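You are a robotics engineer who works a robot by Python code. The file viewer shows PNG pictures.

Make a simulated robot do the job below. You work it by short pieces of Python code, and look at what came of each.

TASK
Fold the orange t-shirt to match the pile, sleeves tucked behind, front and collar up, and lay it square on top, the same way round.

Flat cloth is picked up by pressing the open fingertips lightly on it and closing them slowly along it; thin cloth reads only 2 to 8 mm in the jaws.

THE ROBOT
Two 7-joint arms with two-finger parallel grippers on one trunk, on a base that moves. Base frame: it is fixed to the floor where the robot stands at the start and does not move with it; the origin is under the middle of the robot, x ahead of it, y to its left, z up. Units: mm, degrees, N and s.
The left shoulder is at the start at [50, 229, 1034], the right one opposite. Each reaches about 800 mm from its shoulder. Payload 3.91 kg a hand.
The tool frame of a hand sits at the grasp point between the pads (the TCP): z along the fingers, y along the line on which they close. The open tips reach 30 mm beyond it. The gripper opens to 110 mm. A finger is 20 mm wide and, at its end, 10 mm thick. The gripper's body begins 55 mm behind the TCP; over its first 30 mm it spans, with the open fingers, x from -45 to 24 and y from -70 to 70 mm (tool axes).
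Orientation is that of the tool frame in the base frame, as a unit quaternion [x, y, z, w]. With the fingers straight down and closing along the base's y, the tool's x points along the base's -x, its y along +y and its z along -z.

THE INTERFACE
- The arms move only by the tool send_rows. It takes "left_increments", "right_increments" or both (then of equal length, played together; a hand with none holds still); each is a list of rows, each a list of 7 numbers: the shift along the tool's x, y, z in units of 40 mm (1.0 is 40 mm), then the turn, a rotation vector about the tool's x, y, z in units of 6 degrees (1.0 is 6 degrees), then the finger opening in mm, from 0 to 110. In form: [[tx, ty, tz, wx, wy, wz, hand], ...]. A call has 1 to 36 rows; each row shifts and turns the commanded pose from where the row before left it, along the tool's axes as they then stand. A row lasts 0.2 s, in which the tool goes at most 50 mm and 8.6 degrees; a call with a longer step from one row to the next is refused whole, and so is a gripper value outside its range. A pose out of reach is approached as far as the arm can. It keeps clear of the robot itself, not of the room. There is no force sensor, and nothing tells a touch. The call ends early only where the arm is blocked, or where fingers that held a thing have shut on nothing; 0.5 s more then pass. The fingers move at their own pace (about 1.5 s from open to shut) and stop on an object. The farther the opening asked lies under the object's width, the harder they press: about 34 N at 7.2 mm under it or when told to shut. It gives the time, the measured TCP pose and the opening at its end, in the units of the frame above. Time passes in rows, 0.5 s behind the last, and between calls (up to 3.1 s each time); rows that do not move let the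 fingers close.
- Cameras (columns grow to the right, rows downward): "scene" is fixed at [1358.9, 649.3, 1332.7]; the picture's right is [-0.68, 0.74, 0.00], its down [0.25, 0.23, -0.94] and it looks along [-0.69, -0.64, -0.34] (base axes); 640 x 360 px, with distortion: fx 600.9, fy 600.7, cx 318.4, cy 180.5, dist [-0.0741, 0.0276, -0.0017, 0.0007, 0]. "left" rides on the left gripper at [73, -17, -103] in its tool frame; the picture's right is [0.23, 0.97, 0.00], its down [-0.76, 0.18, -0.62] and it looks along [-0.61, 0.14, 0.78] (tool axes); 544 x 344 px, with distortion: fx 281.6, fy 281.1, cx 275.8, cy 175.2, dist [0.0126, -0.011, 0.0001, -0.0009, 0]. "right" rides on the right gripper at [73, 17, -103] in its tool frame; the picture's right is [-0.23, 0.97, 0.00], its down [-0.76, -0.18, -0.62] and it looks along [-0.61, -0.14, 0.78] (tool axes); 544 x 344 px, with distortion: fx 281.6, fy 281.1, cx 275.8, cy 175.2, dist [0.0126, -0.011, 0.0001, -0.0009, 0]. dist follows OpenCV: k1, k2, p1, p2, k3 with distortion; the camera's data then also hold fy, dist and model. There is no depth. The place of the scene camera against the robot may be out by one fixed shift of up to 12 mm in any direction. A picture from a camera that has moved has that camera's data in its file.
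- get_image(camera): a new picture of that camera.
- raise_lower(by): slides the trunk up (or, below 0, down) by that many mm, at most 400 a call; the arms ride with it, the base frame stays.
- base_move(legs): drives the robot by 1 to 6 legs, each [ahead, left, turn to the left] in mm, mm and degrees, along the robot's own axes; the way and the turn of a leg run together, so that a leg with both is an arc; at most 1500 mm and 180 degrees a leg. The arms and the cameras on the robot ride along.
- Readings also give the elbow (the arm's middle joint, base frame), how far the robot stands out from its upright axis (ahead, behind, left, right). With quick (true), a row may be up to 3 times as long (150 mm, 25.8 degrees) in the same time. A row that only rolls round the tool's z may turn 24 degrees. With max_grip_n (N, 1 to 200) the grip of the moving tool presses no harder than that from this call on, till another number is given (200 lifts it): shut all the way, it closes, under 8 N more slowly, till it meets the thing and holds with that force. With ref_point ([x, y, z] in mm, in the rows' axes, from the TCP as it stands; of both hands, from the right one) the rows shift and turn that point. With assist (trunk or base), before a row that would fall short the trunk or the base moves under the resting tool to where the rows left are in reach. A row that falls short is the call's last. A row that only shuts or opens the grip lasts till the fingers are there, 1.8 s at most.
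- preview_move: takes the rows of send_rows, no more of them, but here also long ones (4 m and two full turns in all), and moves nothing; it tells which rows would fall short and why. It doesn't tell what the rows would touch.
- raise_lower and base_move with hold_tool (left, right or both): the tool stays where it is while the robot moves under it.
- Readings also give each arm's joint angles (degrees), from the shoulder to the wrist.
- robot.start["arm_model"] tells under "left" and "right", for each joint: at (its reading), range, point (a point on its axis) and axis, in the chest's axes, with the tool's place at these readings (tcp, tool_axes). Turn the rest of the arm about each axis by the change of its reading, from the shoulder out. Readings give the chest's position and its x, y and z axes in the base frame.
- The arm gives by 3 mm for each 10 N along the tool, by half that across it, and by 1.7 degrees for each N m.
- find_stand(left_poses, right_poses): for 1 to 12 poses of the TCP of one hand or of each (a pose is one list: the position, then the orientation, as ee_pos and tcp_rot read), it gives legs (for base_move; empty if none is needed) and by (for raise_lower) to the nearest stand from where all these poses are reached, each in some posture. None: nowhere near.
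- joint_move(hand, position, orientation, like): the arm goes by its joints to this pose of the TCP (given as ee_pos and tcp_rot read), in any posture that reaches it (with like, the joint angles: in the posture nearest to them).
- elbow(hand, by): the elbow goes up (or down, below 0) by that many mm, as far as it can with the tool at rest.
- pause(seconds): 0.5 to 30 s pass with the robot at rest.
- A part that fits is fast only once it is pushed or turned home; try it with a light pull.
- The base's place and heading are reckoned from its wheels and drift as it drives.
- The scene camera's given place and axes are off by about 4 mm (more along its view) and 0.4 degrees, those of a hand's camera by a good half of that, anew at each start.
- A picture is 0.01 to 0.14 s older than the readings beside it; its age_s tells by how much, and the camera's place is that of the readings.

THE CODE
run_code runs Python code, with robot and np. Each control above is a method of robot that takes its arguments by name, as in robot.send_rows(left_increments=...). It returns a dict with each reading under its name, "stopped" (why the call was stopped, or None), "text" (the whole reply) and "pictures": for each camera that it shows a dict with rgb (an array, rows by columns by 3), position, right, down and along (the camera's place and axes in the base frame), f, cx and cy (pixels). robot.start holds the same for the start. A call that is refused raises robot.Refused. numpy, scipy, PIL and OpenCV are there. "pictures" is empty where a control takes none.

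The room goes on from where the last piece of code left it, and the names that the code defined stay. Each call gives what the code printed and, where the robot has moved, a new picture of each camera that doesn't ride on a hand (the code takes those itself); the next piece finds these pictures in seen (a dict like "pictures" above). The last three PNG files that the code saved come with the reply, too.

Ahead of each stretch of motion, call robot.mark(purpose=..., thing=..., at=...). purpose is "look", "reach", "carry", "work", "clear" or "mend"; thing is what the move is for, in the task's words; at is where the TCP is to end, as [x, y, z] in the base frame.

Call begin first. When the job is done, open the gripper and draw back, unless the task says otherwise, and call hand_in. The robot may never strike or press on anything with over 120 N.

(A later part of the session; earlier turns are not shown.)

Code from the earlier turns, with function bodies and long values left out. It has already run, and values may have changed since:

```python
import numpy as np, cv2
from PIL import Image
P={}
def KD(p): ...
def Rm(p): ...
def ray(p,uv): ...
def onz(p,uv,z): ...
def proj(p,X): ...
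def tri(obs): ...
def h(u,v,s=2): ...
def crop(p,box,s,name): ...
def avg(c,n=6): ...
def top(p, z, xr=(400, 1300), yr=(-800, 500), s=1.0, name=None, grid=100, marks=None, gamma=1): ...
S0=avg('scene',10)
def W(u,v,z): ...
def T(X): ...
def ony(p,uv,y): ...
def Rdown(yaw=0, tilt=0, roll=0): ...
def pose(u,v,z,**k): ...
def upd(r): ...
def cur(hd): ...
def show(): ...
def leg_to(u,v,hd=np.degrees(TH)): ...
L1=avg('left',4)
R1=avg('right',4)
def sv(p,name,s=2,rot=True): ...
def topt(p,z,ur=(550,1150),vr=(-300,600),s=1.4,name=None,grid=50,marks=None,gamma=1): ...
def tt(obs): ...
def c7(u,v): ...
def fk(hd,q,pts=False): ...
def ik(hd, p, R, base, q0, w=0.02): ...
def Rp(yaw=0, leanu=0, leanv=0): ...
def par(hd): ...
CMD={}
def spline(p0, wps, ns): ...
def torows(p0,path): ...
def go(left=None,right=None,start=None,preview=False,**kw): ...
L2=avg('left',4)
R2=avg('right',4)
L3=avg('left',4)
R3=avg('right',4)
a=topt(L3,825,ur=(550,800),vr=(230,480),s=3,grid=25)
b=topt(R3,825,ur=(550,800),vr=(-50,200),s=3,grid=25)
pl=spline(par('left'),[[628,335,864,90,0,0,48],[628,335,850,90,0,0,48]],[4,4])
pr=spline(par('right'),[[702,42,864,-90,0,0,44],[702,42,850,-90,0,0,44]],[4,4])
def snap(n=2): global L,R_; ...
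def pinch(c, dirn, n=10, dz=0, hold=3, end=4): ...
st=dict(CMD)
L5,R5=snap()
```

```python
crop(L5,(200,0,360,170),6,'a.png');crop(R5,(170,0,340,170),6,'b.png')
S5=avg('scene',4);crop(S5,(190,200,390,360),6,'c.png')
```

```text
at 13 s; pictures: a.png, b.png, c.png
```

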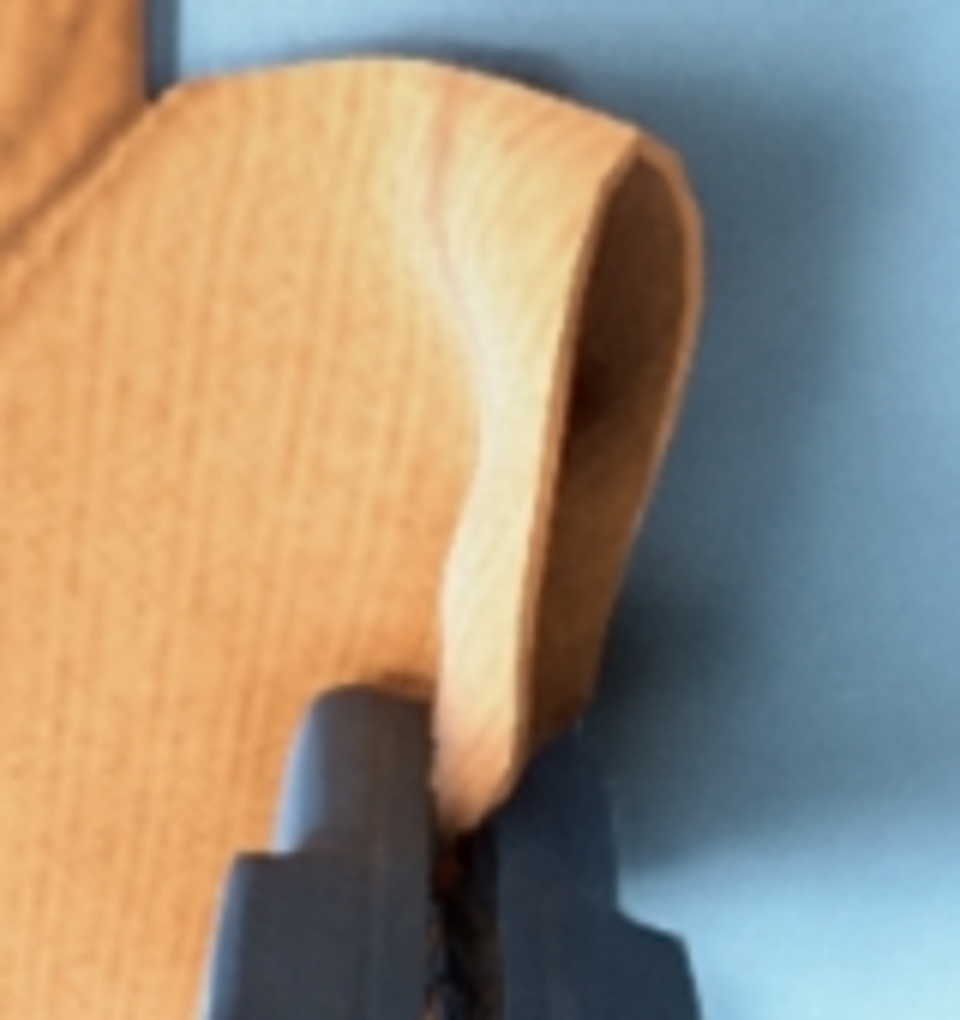

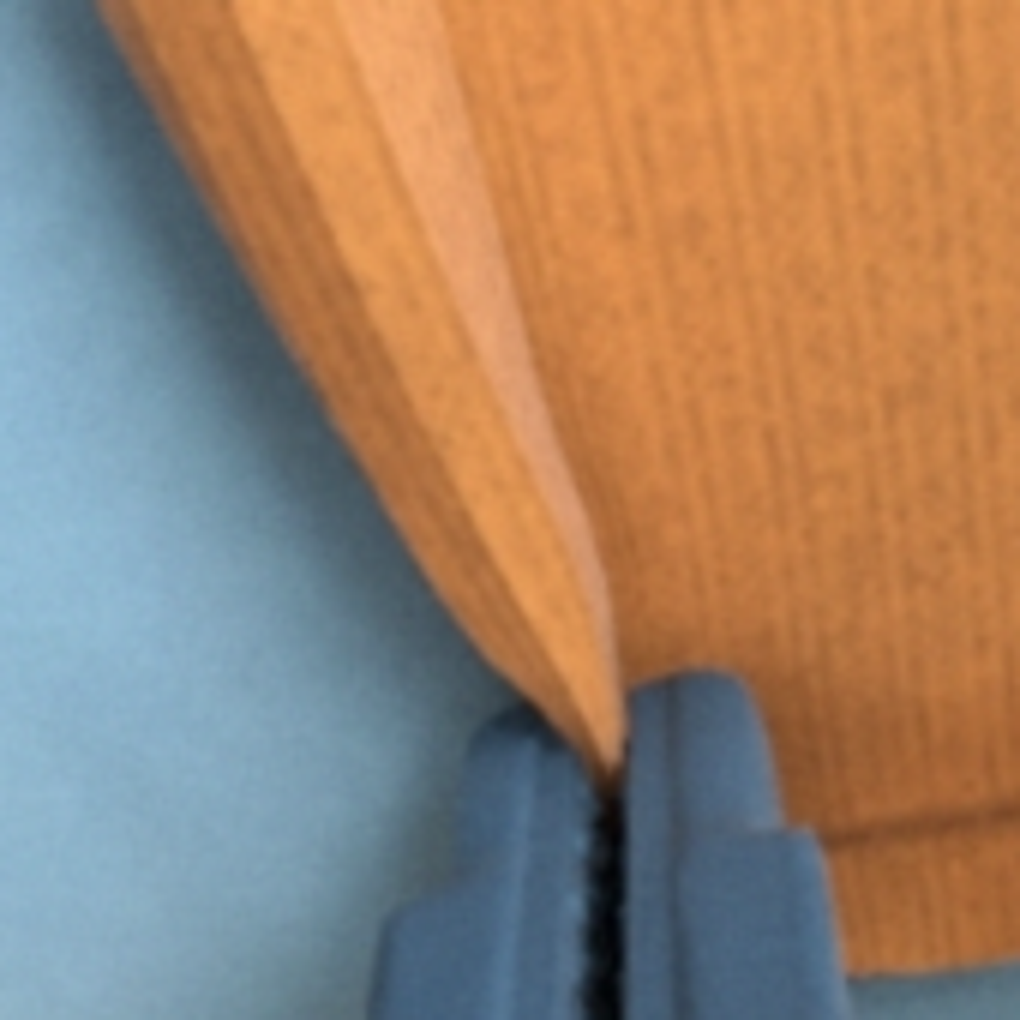

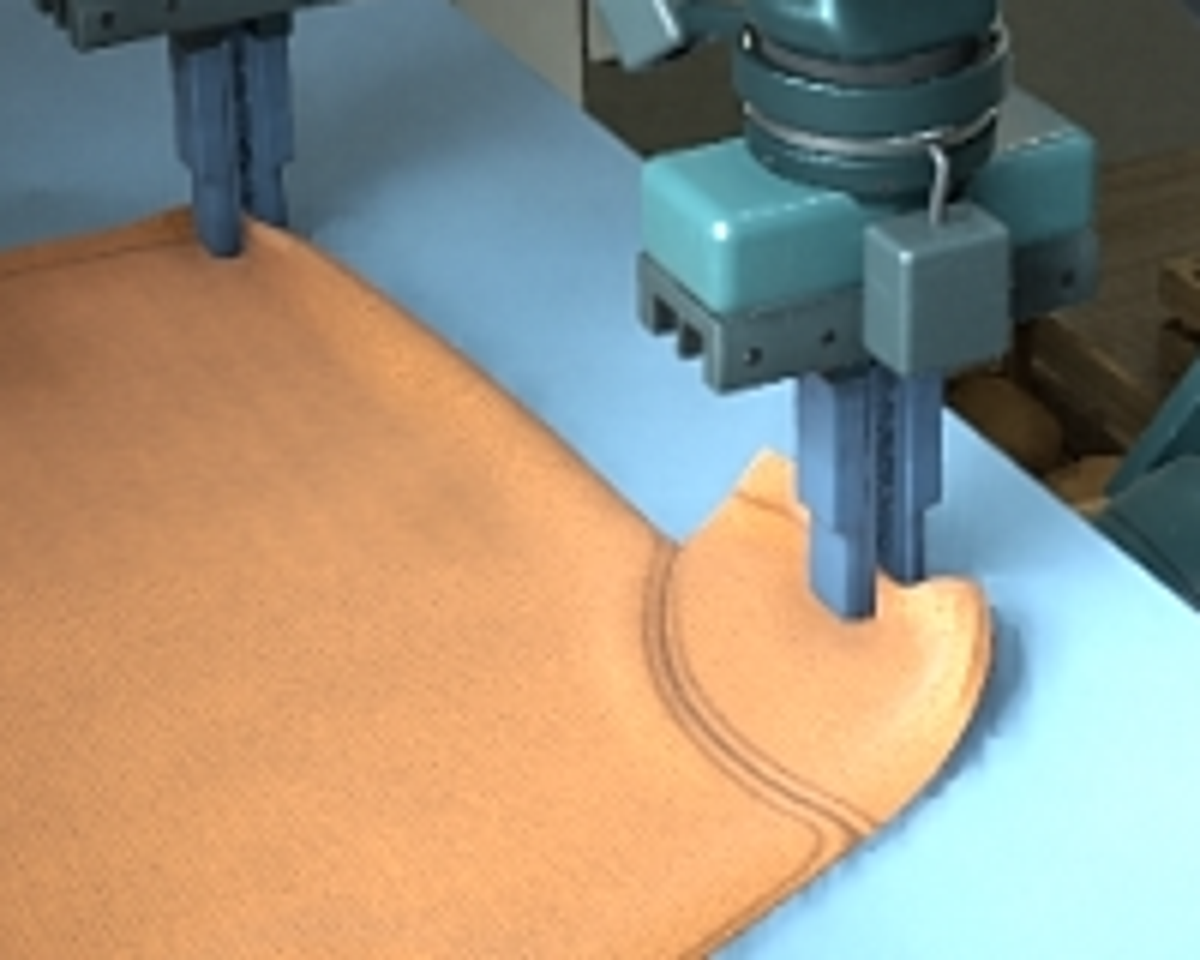

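```python
def tip2tcp(q):
    q=np.array(q,float);d=T(Rp(*q[3:6]).apply([0,0,30.]));q[:3]-=d;return q
def tcp2tip(q):
    q=np.array(q,float);d=T(Rp(*q[3:6]).apply([0,0,30.]));q[:3]+=d;return q
def arc(c,end,H,n=22,lean0=.25):
    a=tcp2tip(c);e=np.array(end,float);out=[]
    for i in range(1,n+1):
        s=i/n;s=.5*s+.5*(3*s*s-2*s**3);ph=np.pi*s;w=(1-np.cos(ph))/2
        q=a+(e-a)*w;q[2]=a[2]+(e[2]-a[2])*s+H*np.sin(ph)
        k=np.clip((s-lean0)/(1-lean0),0,1);q[3:6]=a[3:6]+(e[3:6]-a[3:6])*k
        q[6]=e[6];out.append(tip2tcp(q))
    return np.array(out)
st=dict(CMD)
pl=arc(st['left'],[860,335,840,90,22,0,0],92);pr=arc(st['right'],[790,42,838,-90,25,0,0],32)
r=go(pl,pr,start=st,preview=True)
if 'every row' in r['text']:
    robot.mark(purpose='work',thing='fold the near side and sleeve of the orange t-shirt onto its back',at=list(W(*pl[-1][:3])))
    r=go(pl,pr,start=st)
    L6,R6=snap()
    S6=avg('scene',4);topt(S6,830,name='c.png')
```

```text
left 22 max step 19.6 1.7
right 22 max step 7.2 1.9
every row is in reach
left 22 max step 19.6 1.7
right 22 max step 7.2 1.9
left at [871.  335.9 867.6  90.   21.7   0.1   3.6] err [-0.3  0.9 -0.2  0.  -0.3  0.1  3.6] q [ 104.   15. -121.   54.  -51.   96.  -58.]
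right at [803.   42.4 865.3 -90.1  24.9  -0.2   3.1] err [ 0.3  0.4  0.1 -0.1 -0.1 -0.2  3.1] q [ 110.   24. -122.   77.  -49.   90.  -47.]
at 18 s; pictures: scene, a.png, b.png, c.png
```

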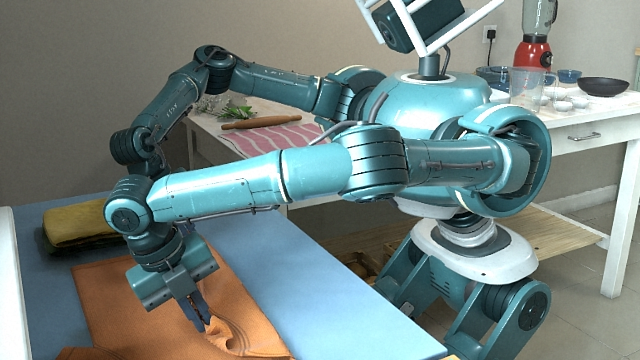

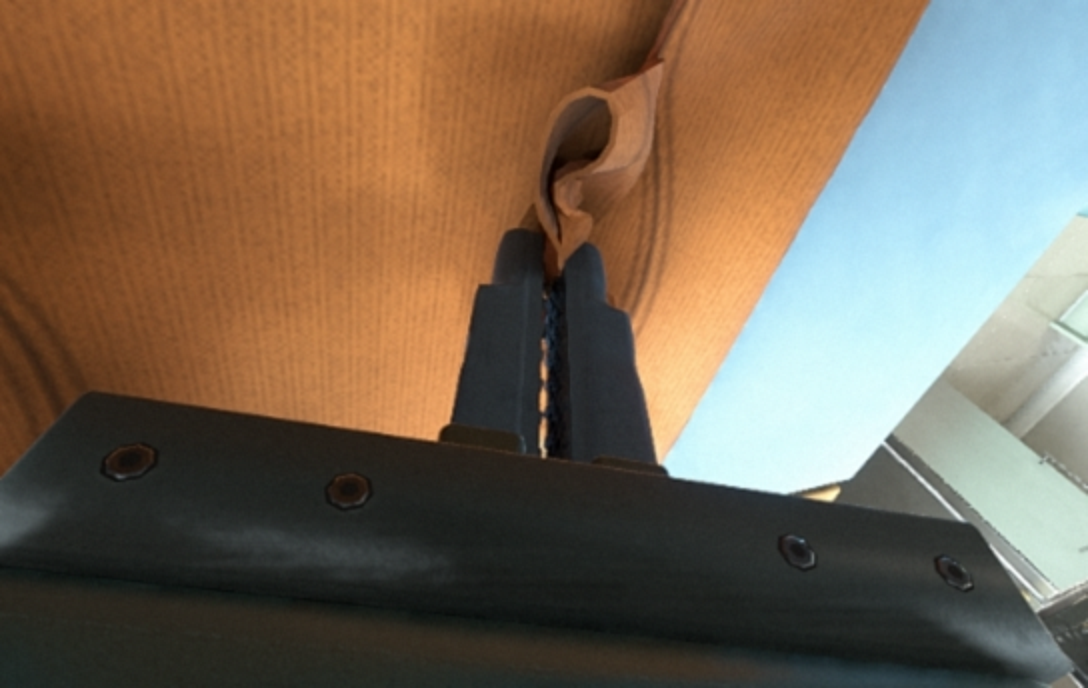

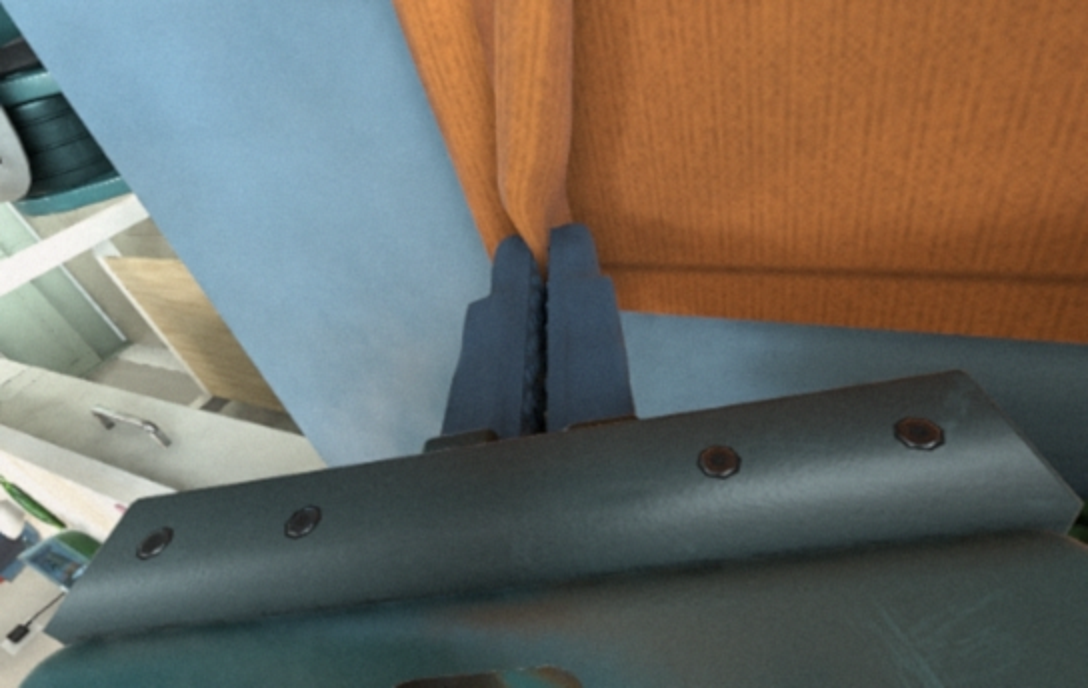

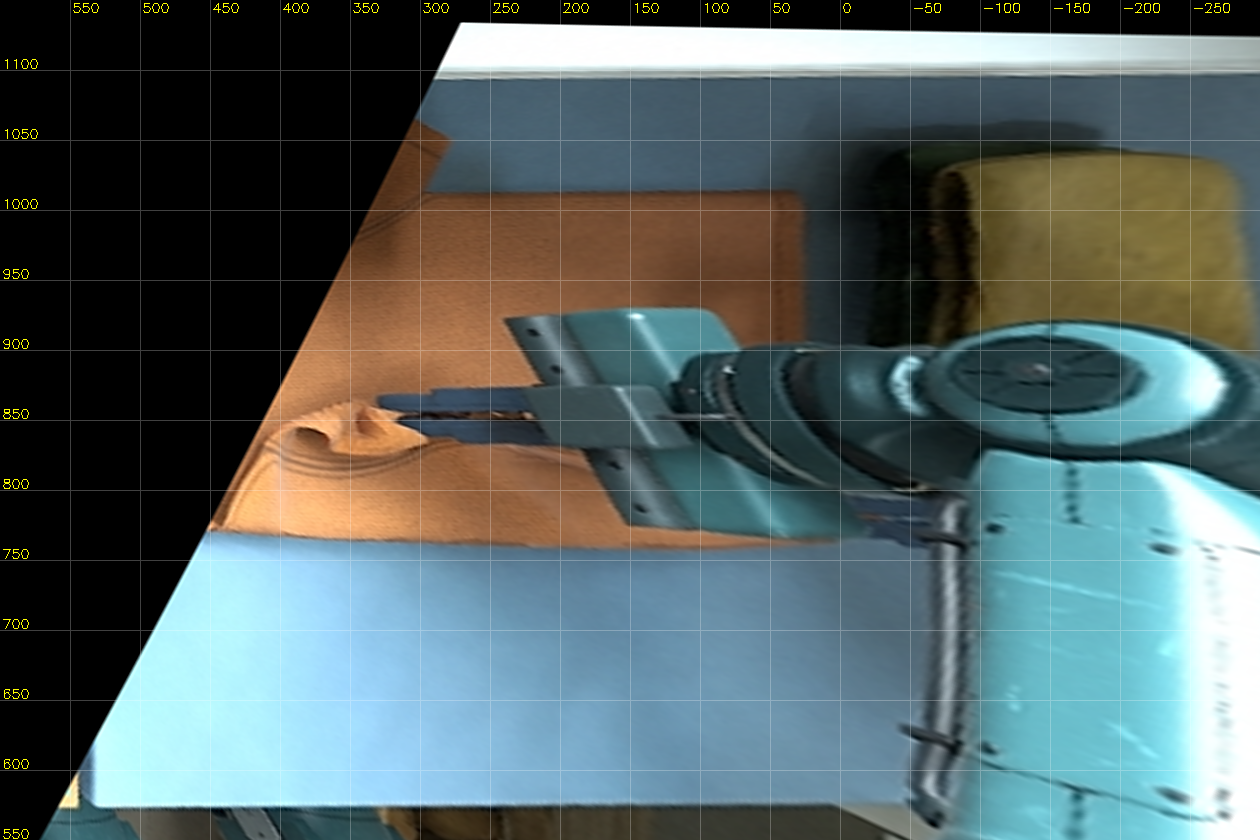

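```python
a=topt(L6,828,ur=(700,1050),vr=(200,500),s=2.4,grid=25,gamma=.8);b=topt(R6,828,ur=(700,1050),vr=(-50,200),s=2.4,grid=25,gamma=.8)
Image.fromarray(np.hstack([a,b])).save('a.png')
crop(S6,(140,260,320,360),7,'b.png')
```

```text
at 18 s; pictures: a.png, b.png
```

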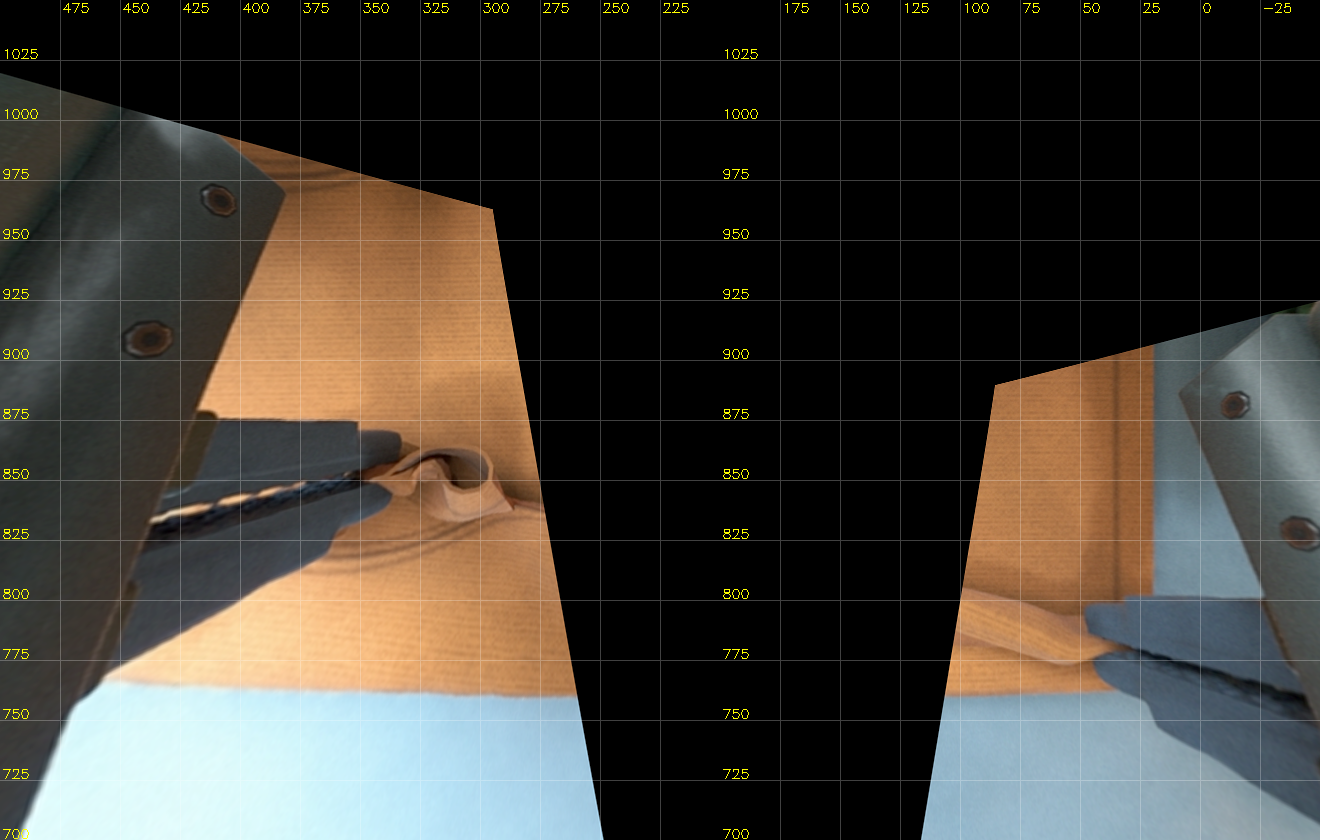

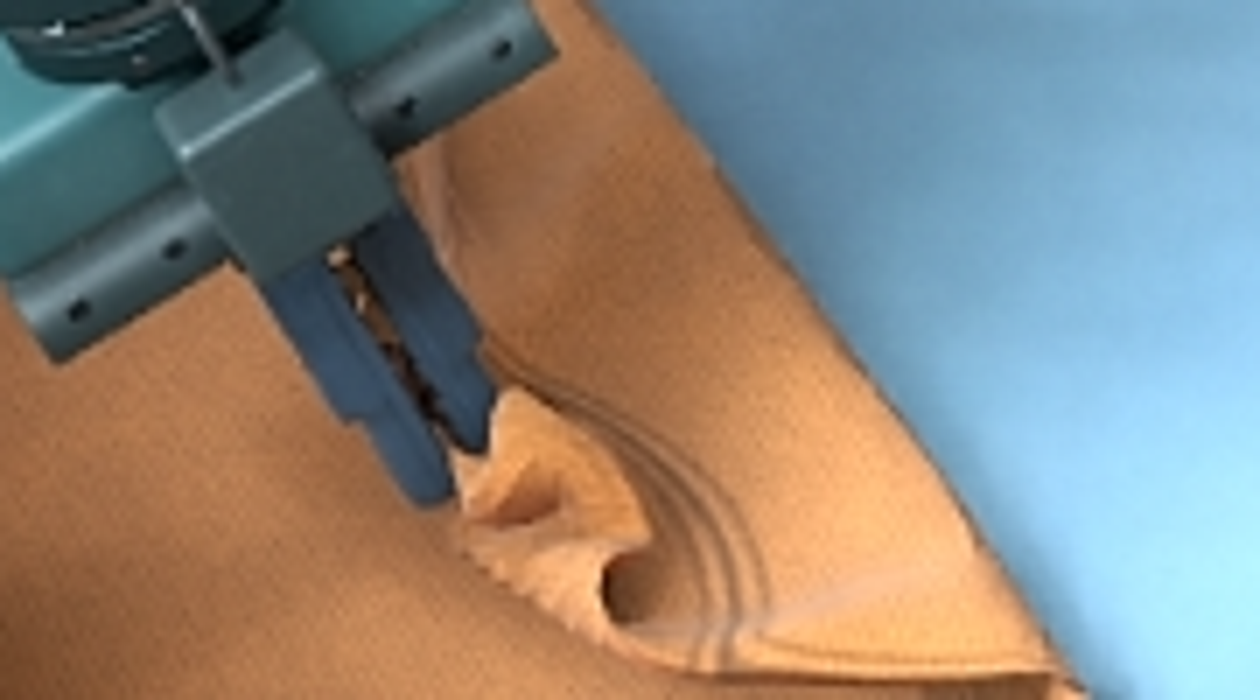

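```python
def tipspline(c,wps,ns):
    return np.array([tip2tcp(q) for q in spline(tcp2tip(c),wps,ns)])
st=dict(CMD)
pl=tipspline(st['left'],[[876,335,839,90,22,0,0],[877,335,839,90,22,0,0],[888,335,844,90,21,0,24],[920,335,856,90,12,0,30],[935,335,930,90,0,0,48]],[3,1,3,4,5])
pr=tipspline(st['right'],[[791,42,838,-90,25,0,0],[791,42,838,-90,25,0,0],[802,42,843,-90,25,0,24],[838,42,854,-90,18,0,30],[880,42,930,-90,0,0,44]],[3,1,3,4,5])
r=go(pl,pr,start=st,preview=True)
if 'every row' in r['text']:
    robot.mark(purpose='clear',thing='near side of the orange t-shirt',at=list(W(*pl[-1][:3])))
    r=go(pl,pr,start=st)
    L7,R7=snap()
    S7=avg('scene',4);topt(S7,830,name='c.png')
```

```text
left 16 max step 20.9 3.2
right 16 max step 23.1 4.8
every row is in reach
left 16 max step 20.9 3.2
right 16 max step 23.1 4.8
left at [934.7 335.6 960.5  90.2  -0.3   0.   49. ] err [-0.3  0.6  0.5  0.2 -0.3  0.   1. ] q [ 114.   14. -118.   52.  -58.   88.  -59.]
right at [879.7  42.  960.9 -90.1   0.   -0.2  44.4] err [-0.3  0.   0.9 -0.1  0.  -0.2  0.4] q [ 121.   23. -120.   74.  -58.   83.  -48.]
at 22 s; pictures: scene, a.png, b.png, c.png
```

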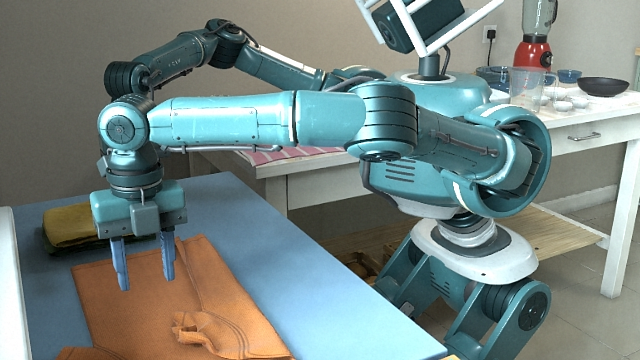

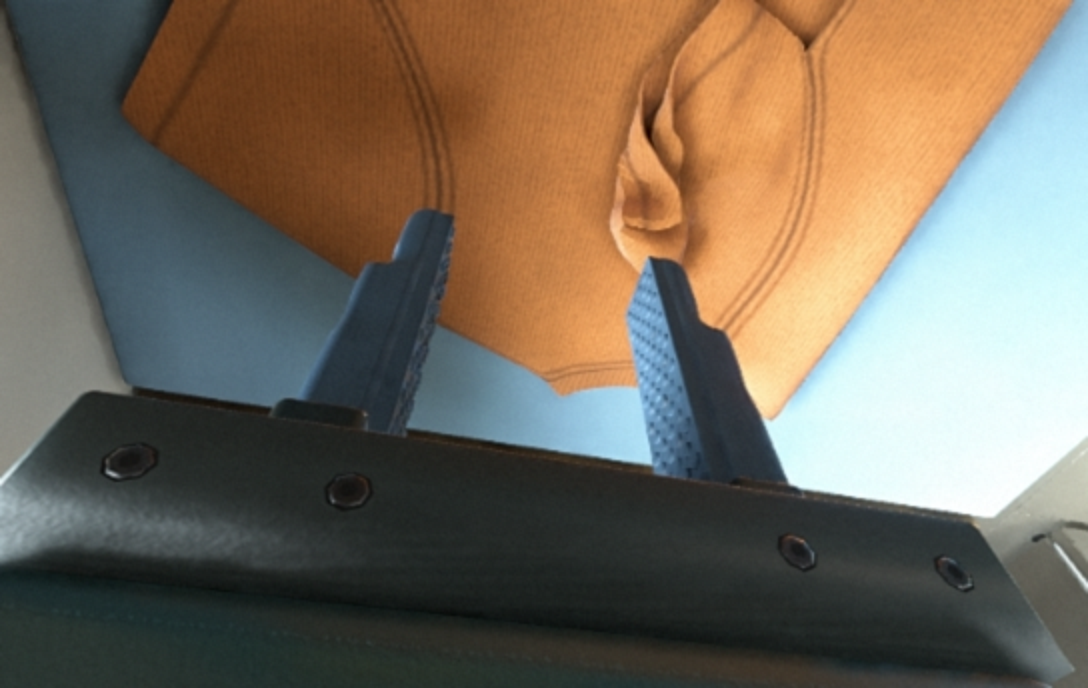

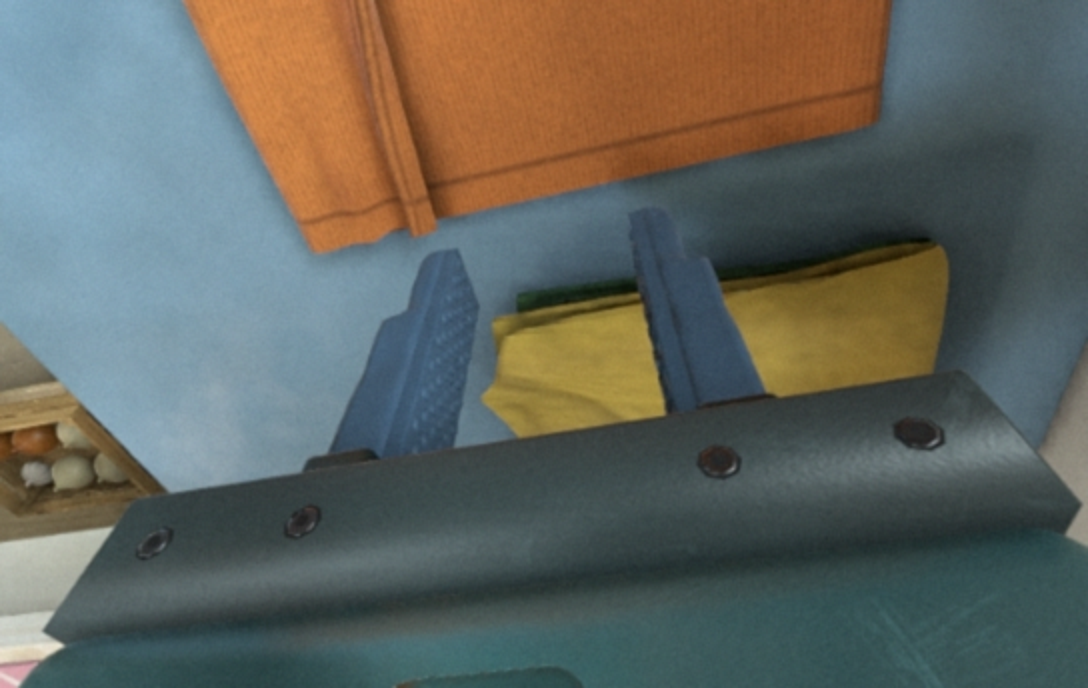

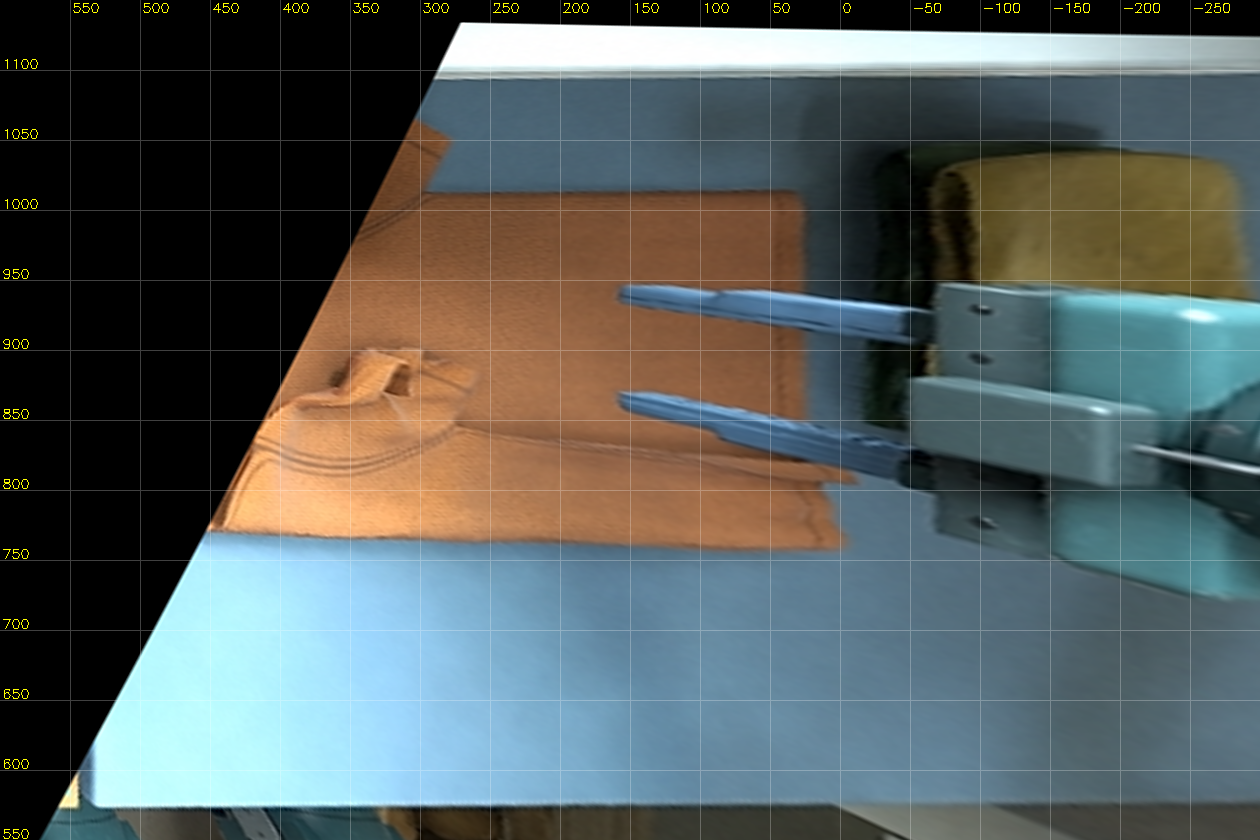

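```python
a=topt(L7,830,ur=(720,1200),vr=(220,540),s=2.2,grid=25,gamma=.8);b=topt(R7,828,ur=(720,1200),vr=(-100,160),s=2.2,grid=25,gamma=.8)
Image.fromarray(np.hstack([a,b])).save('a.png')
crop(S7,(140,220,320,360),7,'b.png');crop(L7,(270,0,440,180),6,'c.png')
```

```text
at 22 s; pictures: a.png, b.png, c.png
```

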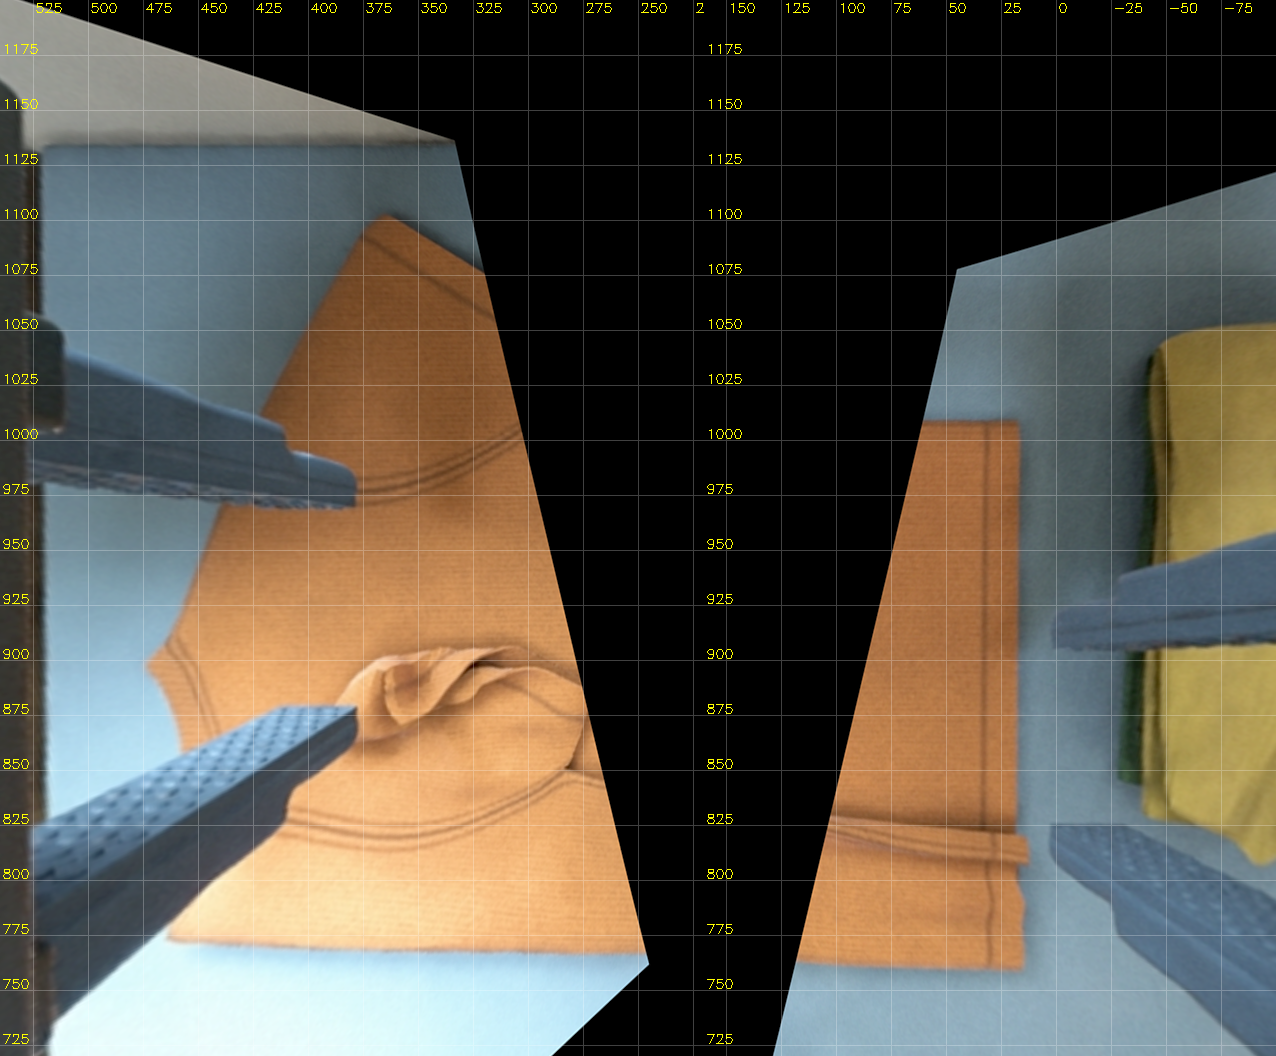

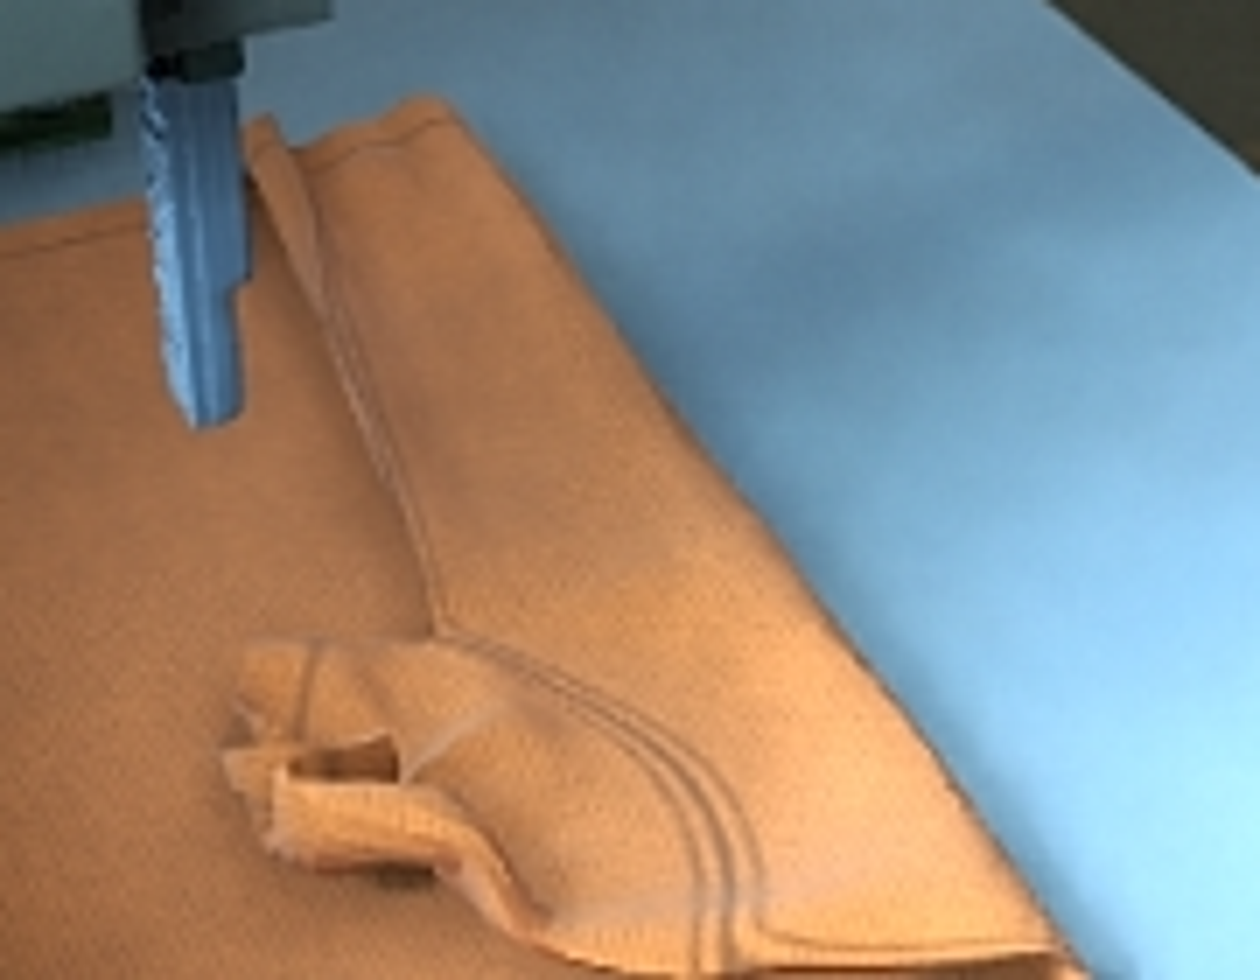

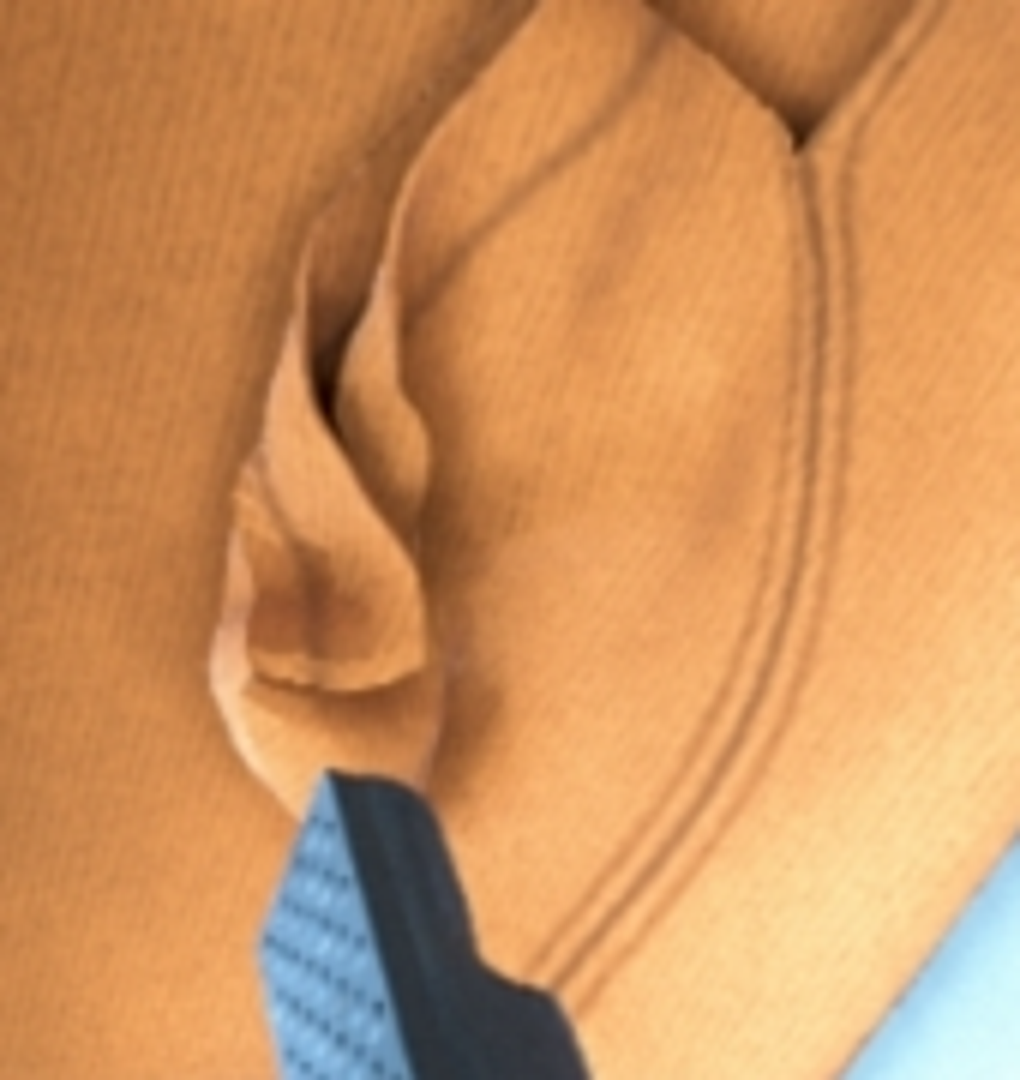

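```python
def onu(p,uv,u):
    o,d=ray(p,uv);o=T(o);d=T(d);return o+d*(u-o[0])/d[0]
for n,p,uv in [('L2',L2,(1075,678)),('R2',R2,(1080,515)),('R1',R1,(1080,520)),('L7',L7,(2,470)),('L7',L7,(2,100)),('R7',R7,(1086,490)),('R7',R7,(1086,540))]:
    print(n,T(p['position']),onu(p,h(*uv),1080),onu(p,h(*uv),1137))
for uv in [(2,412),(22,415),(62,715),(2,715)]:
    print(uv,[onu(S0,h(*uv),u) for u in (1070,1080,1090,1137)])
ims=[]
for p in (L1,L2,R1,R2):
    ims.append(np.array(Image.fromarray(p['rgb']).crop((464,184,544,344)).resize((320,640),Image.BICUBIC)))
Image.fromarray(np.hstack(ims)).save('a.png')
im=Image.fromarray((255*(S0['rgb']/255.)**2).astype(np.uint8)).crop((0,190,60,360)).resize((480,1020),Image.BICUBIC);im.save('b.png')
```

```text
L2 [ 668.   283.1 1219.6] [1080.   864.4 1012.4] [1137.   944.8  983.7]
R2 [ 579.3   38.4 1255.9] [1080.   380.8  964.5] [1137.   419.8  931.4]
R1 [ 505.7   38.7 1255.9] [1080.   417.1  930.2] [1137.   454.7  897.9]
L7 [ 951.2  262.9 1063. ] [1080.   428.7  954.5] [1137.   502.   906.5]
L7 [ 951.2  262.9 1063. ] [1080.   333.9  910. ] [1137.   365.3  842.3]
R7 [ 897.5  114.1 1063.4] [1080.  -136.5  906.7] [1137.  -214.7  857.8]
R7 [ 897.5  114.1 1063.4] [1080.  -159.1  917.4] [1137.  -244.4  871.8]
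(2, 412) [array([1070. ,  845.1, 1253.4]), array([1080. ,  609.4, 1170. ]), array([1090. ,  373.6, 1086.6]), array([1137. , -734.4,  694.6])]
(22, 415) [array([1070. ,  735.6, 1212.9]), array([1080. ,  384.7, 1087. ]), array([1090. ,   33.8,  961. ]), array([ 1137. , -1615.4,   369.1])]
(62, 715) [array([1070. ,  851.8, 1193.3]), array([1080. ,  623.1, 1046.7]), array([1090. ,  394.3,  900.1]), array([1137. , -680.8,  211.3])]
(2, 715) [array([1070. ,  963.5, 1266.4]), array([1080. ,  852.1, 1196.7]), array([1090. ,  740.7, 1126.9]), array([1137. ,  217.4,  799.3])]
at 22 s; pictures: a.png, b.png
```

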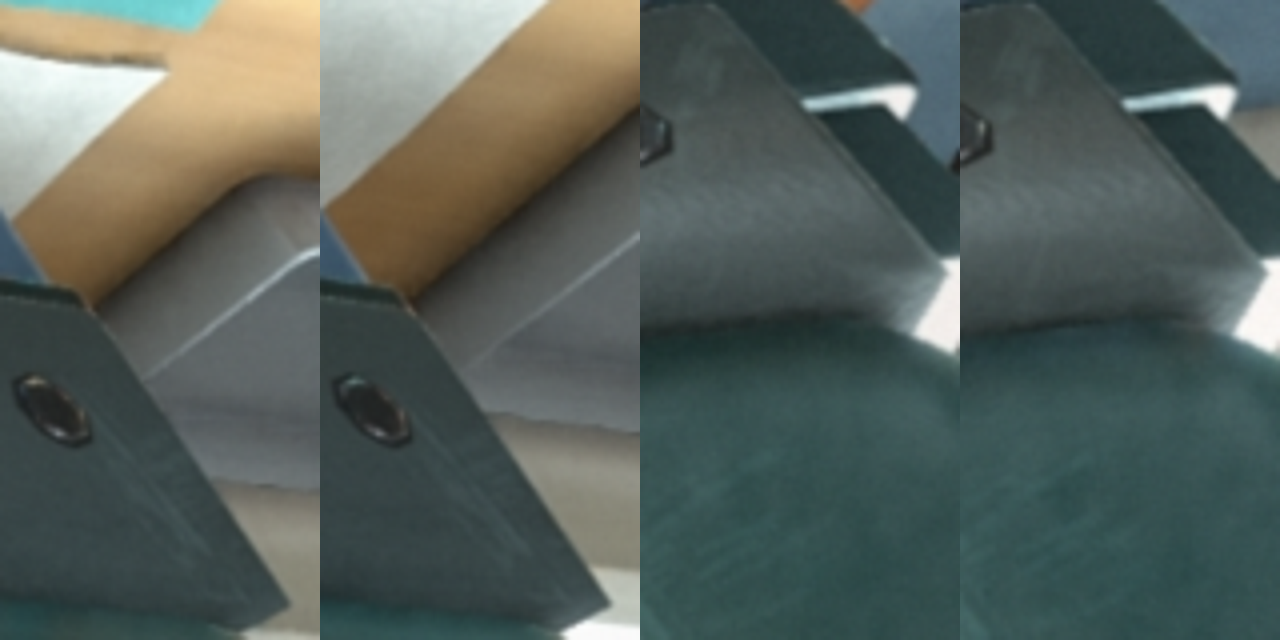

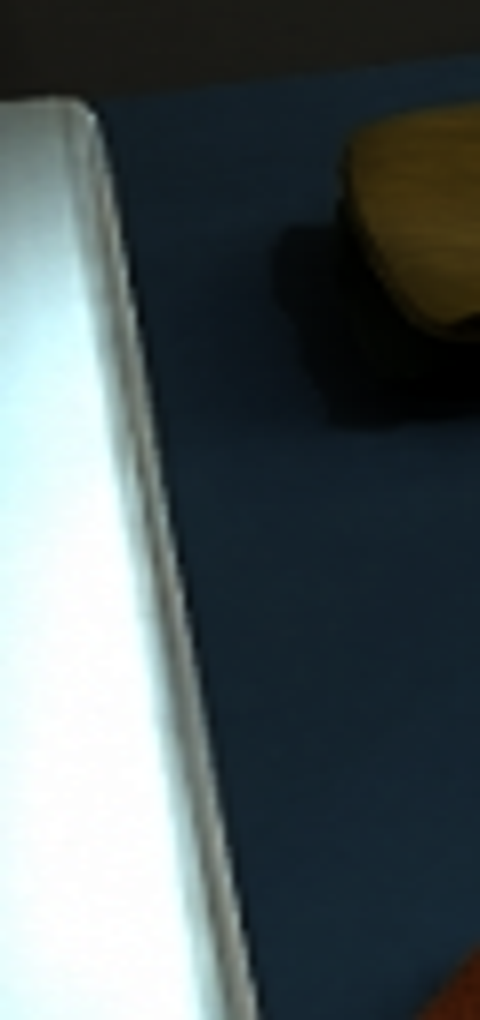

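```python
def spread(c,dirn,o1,n=10):
    # open with the finger on the side -dirn standing still
    out=[];o0=c[6]
    for i in range(1,n+1):
        q=np.array(c,float);o=o0+(o1-o0)*i/n;q[6]=o;q[:2]+=np.array(dirn)*(o-o0)/2;out.append(q)
    return np.array(out)
st=dict(CMD)
pl=spline(st['left'],[[850,354,900,90,0,0,6],[847,355,856,90,0,0,6]],[5,5])
pr=spline(st['right'],[[788,47,900,-90,0,0,6],[785,47,856,-90,0,0,6]],[5,5])
robot.mark(purpose='reach',thing='folded flap of the orange t-shirt',at=list(W(*pl[-1][:3])))
r=go(pl,pr,start=st)
L8=avg('left',1);R8=avg('right',1)
st=dict(CMD)
robot.mark(purpose='work',thing='smooth the sleeve end of the orange t-shirt',at=list(W(894,355,856)))
r=go(spread(st['left'],(1,0),100,12),spread(st['right'],(1,0),76,12),start=st)
L9,R9=snap()
Image.fromarray(np.hstack([L8['rgb'],R8['rgb']])).save('c.png')
```

```text
left 10 max step 29.7 0.0
right 10 max step 31.0 0.0
left at [846.1 355.4 856.6  90.    0.2  -0.1   5.4] err [-0.9  0.4  0.6  0.   0.2 -0.1 -0.6] q [ 115.   29. -126.   89.  -66.   70.  -42.]
right at [784.8  47.4 856.7 -90.1   0.1  -0.1   5.6] err [-0.2  0.4  0.7 -0.1  0.1 -0.1 -0.4] q [ 119.   31. -126.  104.  -68.   67.  -29.]
left 12 max step 3.9 0.0
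right 12 max step 2.9 0.0
left at [893.3 355.1 856.6  90.    0.1   0.2 100. ] err [-0.7  0.1  0.6  0.   0.1  0.2  0. ] q [ 111.   24. -123.   74.  -64.   73.  -50.]
right at [819.7  47.1 856.7 -90.    0.1  -0.5  76.2] err [-0.3  0.1  0.7  0.   0.1 -0.5  0.2] q [ 117.   28. -126.   95.  -66.   68.  -35.]
at 27 s; pictures: scene, a.png, b.png, c.png
```

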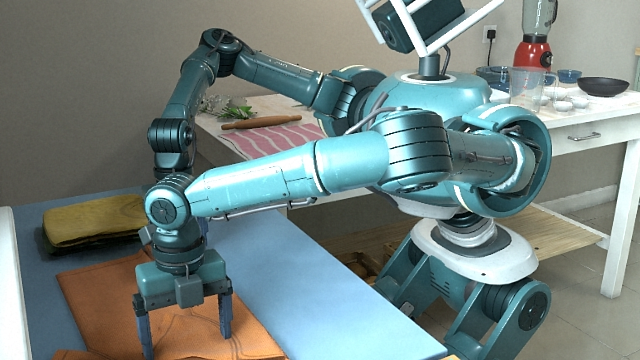

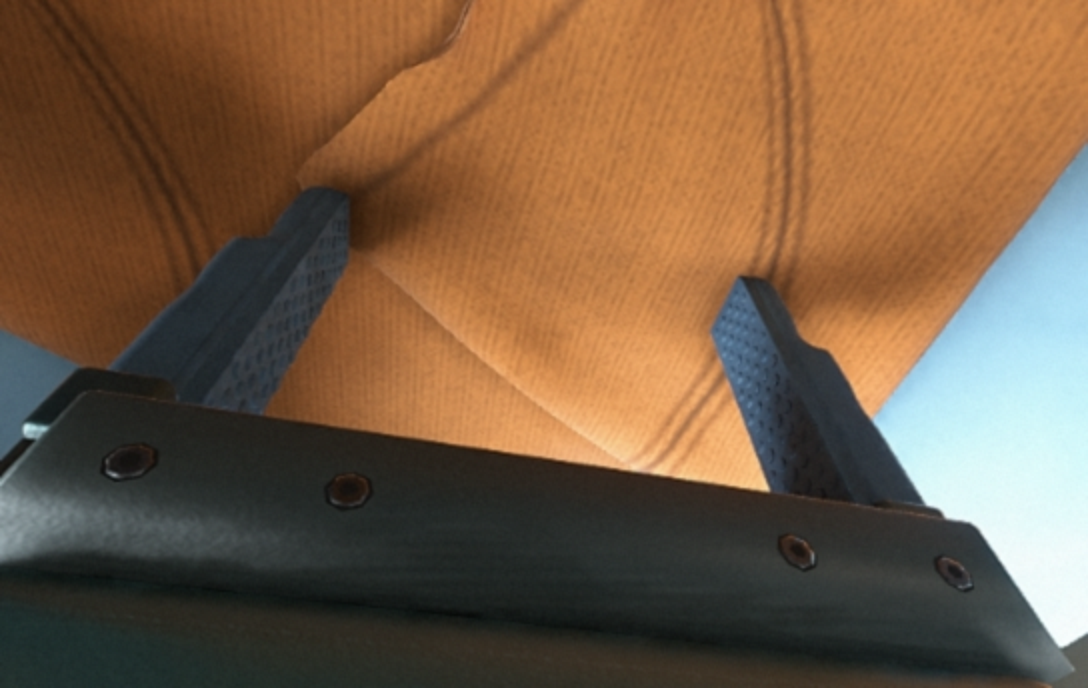

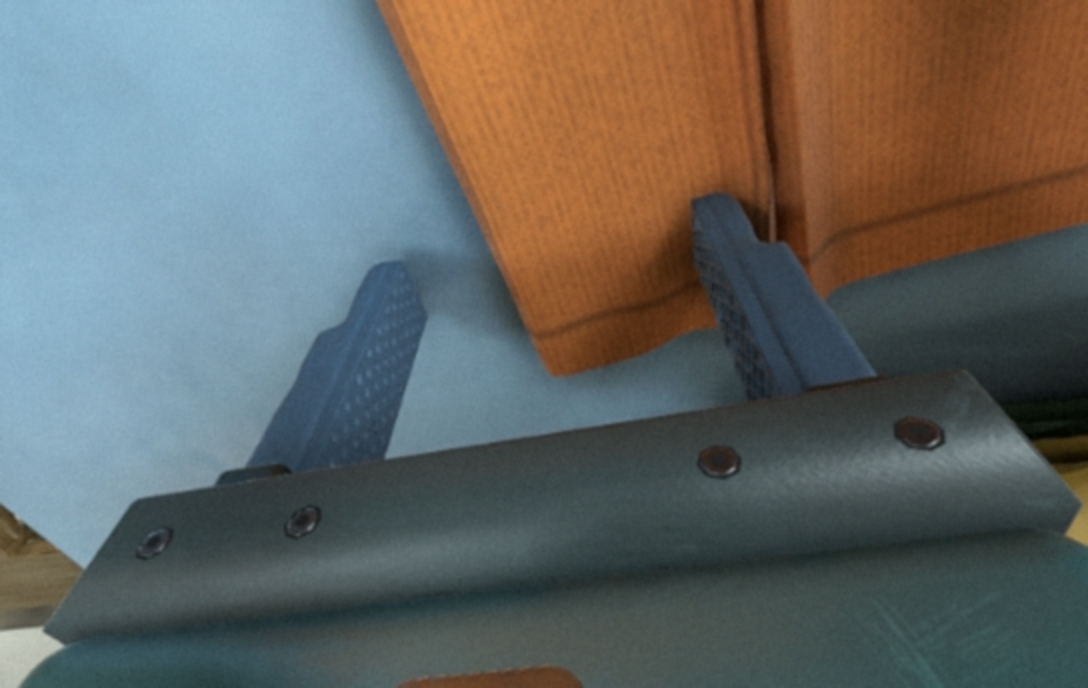

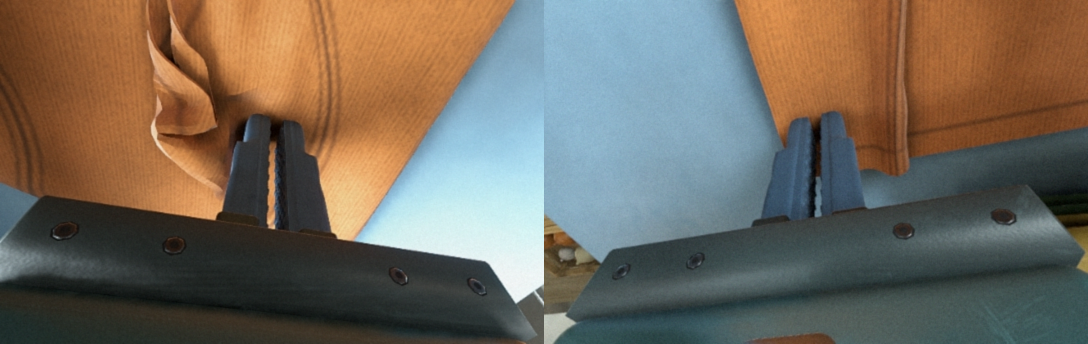

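```python
S9=avg('scene',4);topt(S9,828,name='b.png')
a=topt(L9,829,ur=(720,1100),vr=(220,540),s=2.2,grid=25,gamma=.8);b=topt(R9,828,ur=(720,1100),vr=(-100,160),s=2.2,grid=25,gamma=.8)
Image.fromarray(np.hstack([a,b])).save('a.png')
```

```text
at 27 s; pictures: b.png, a.png
```

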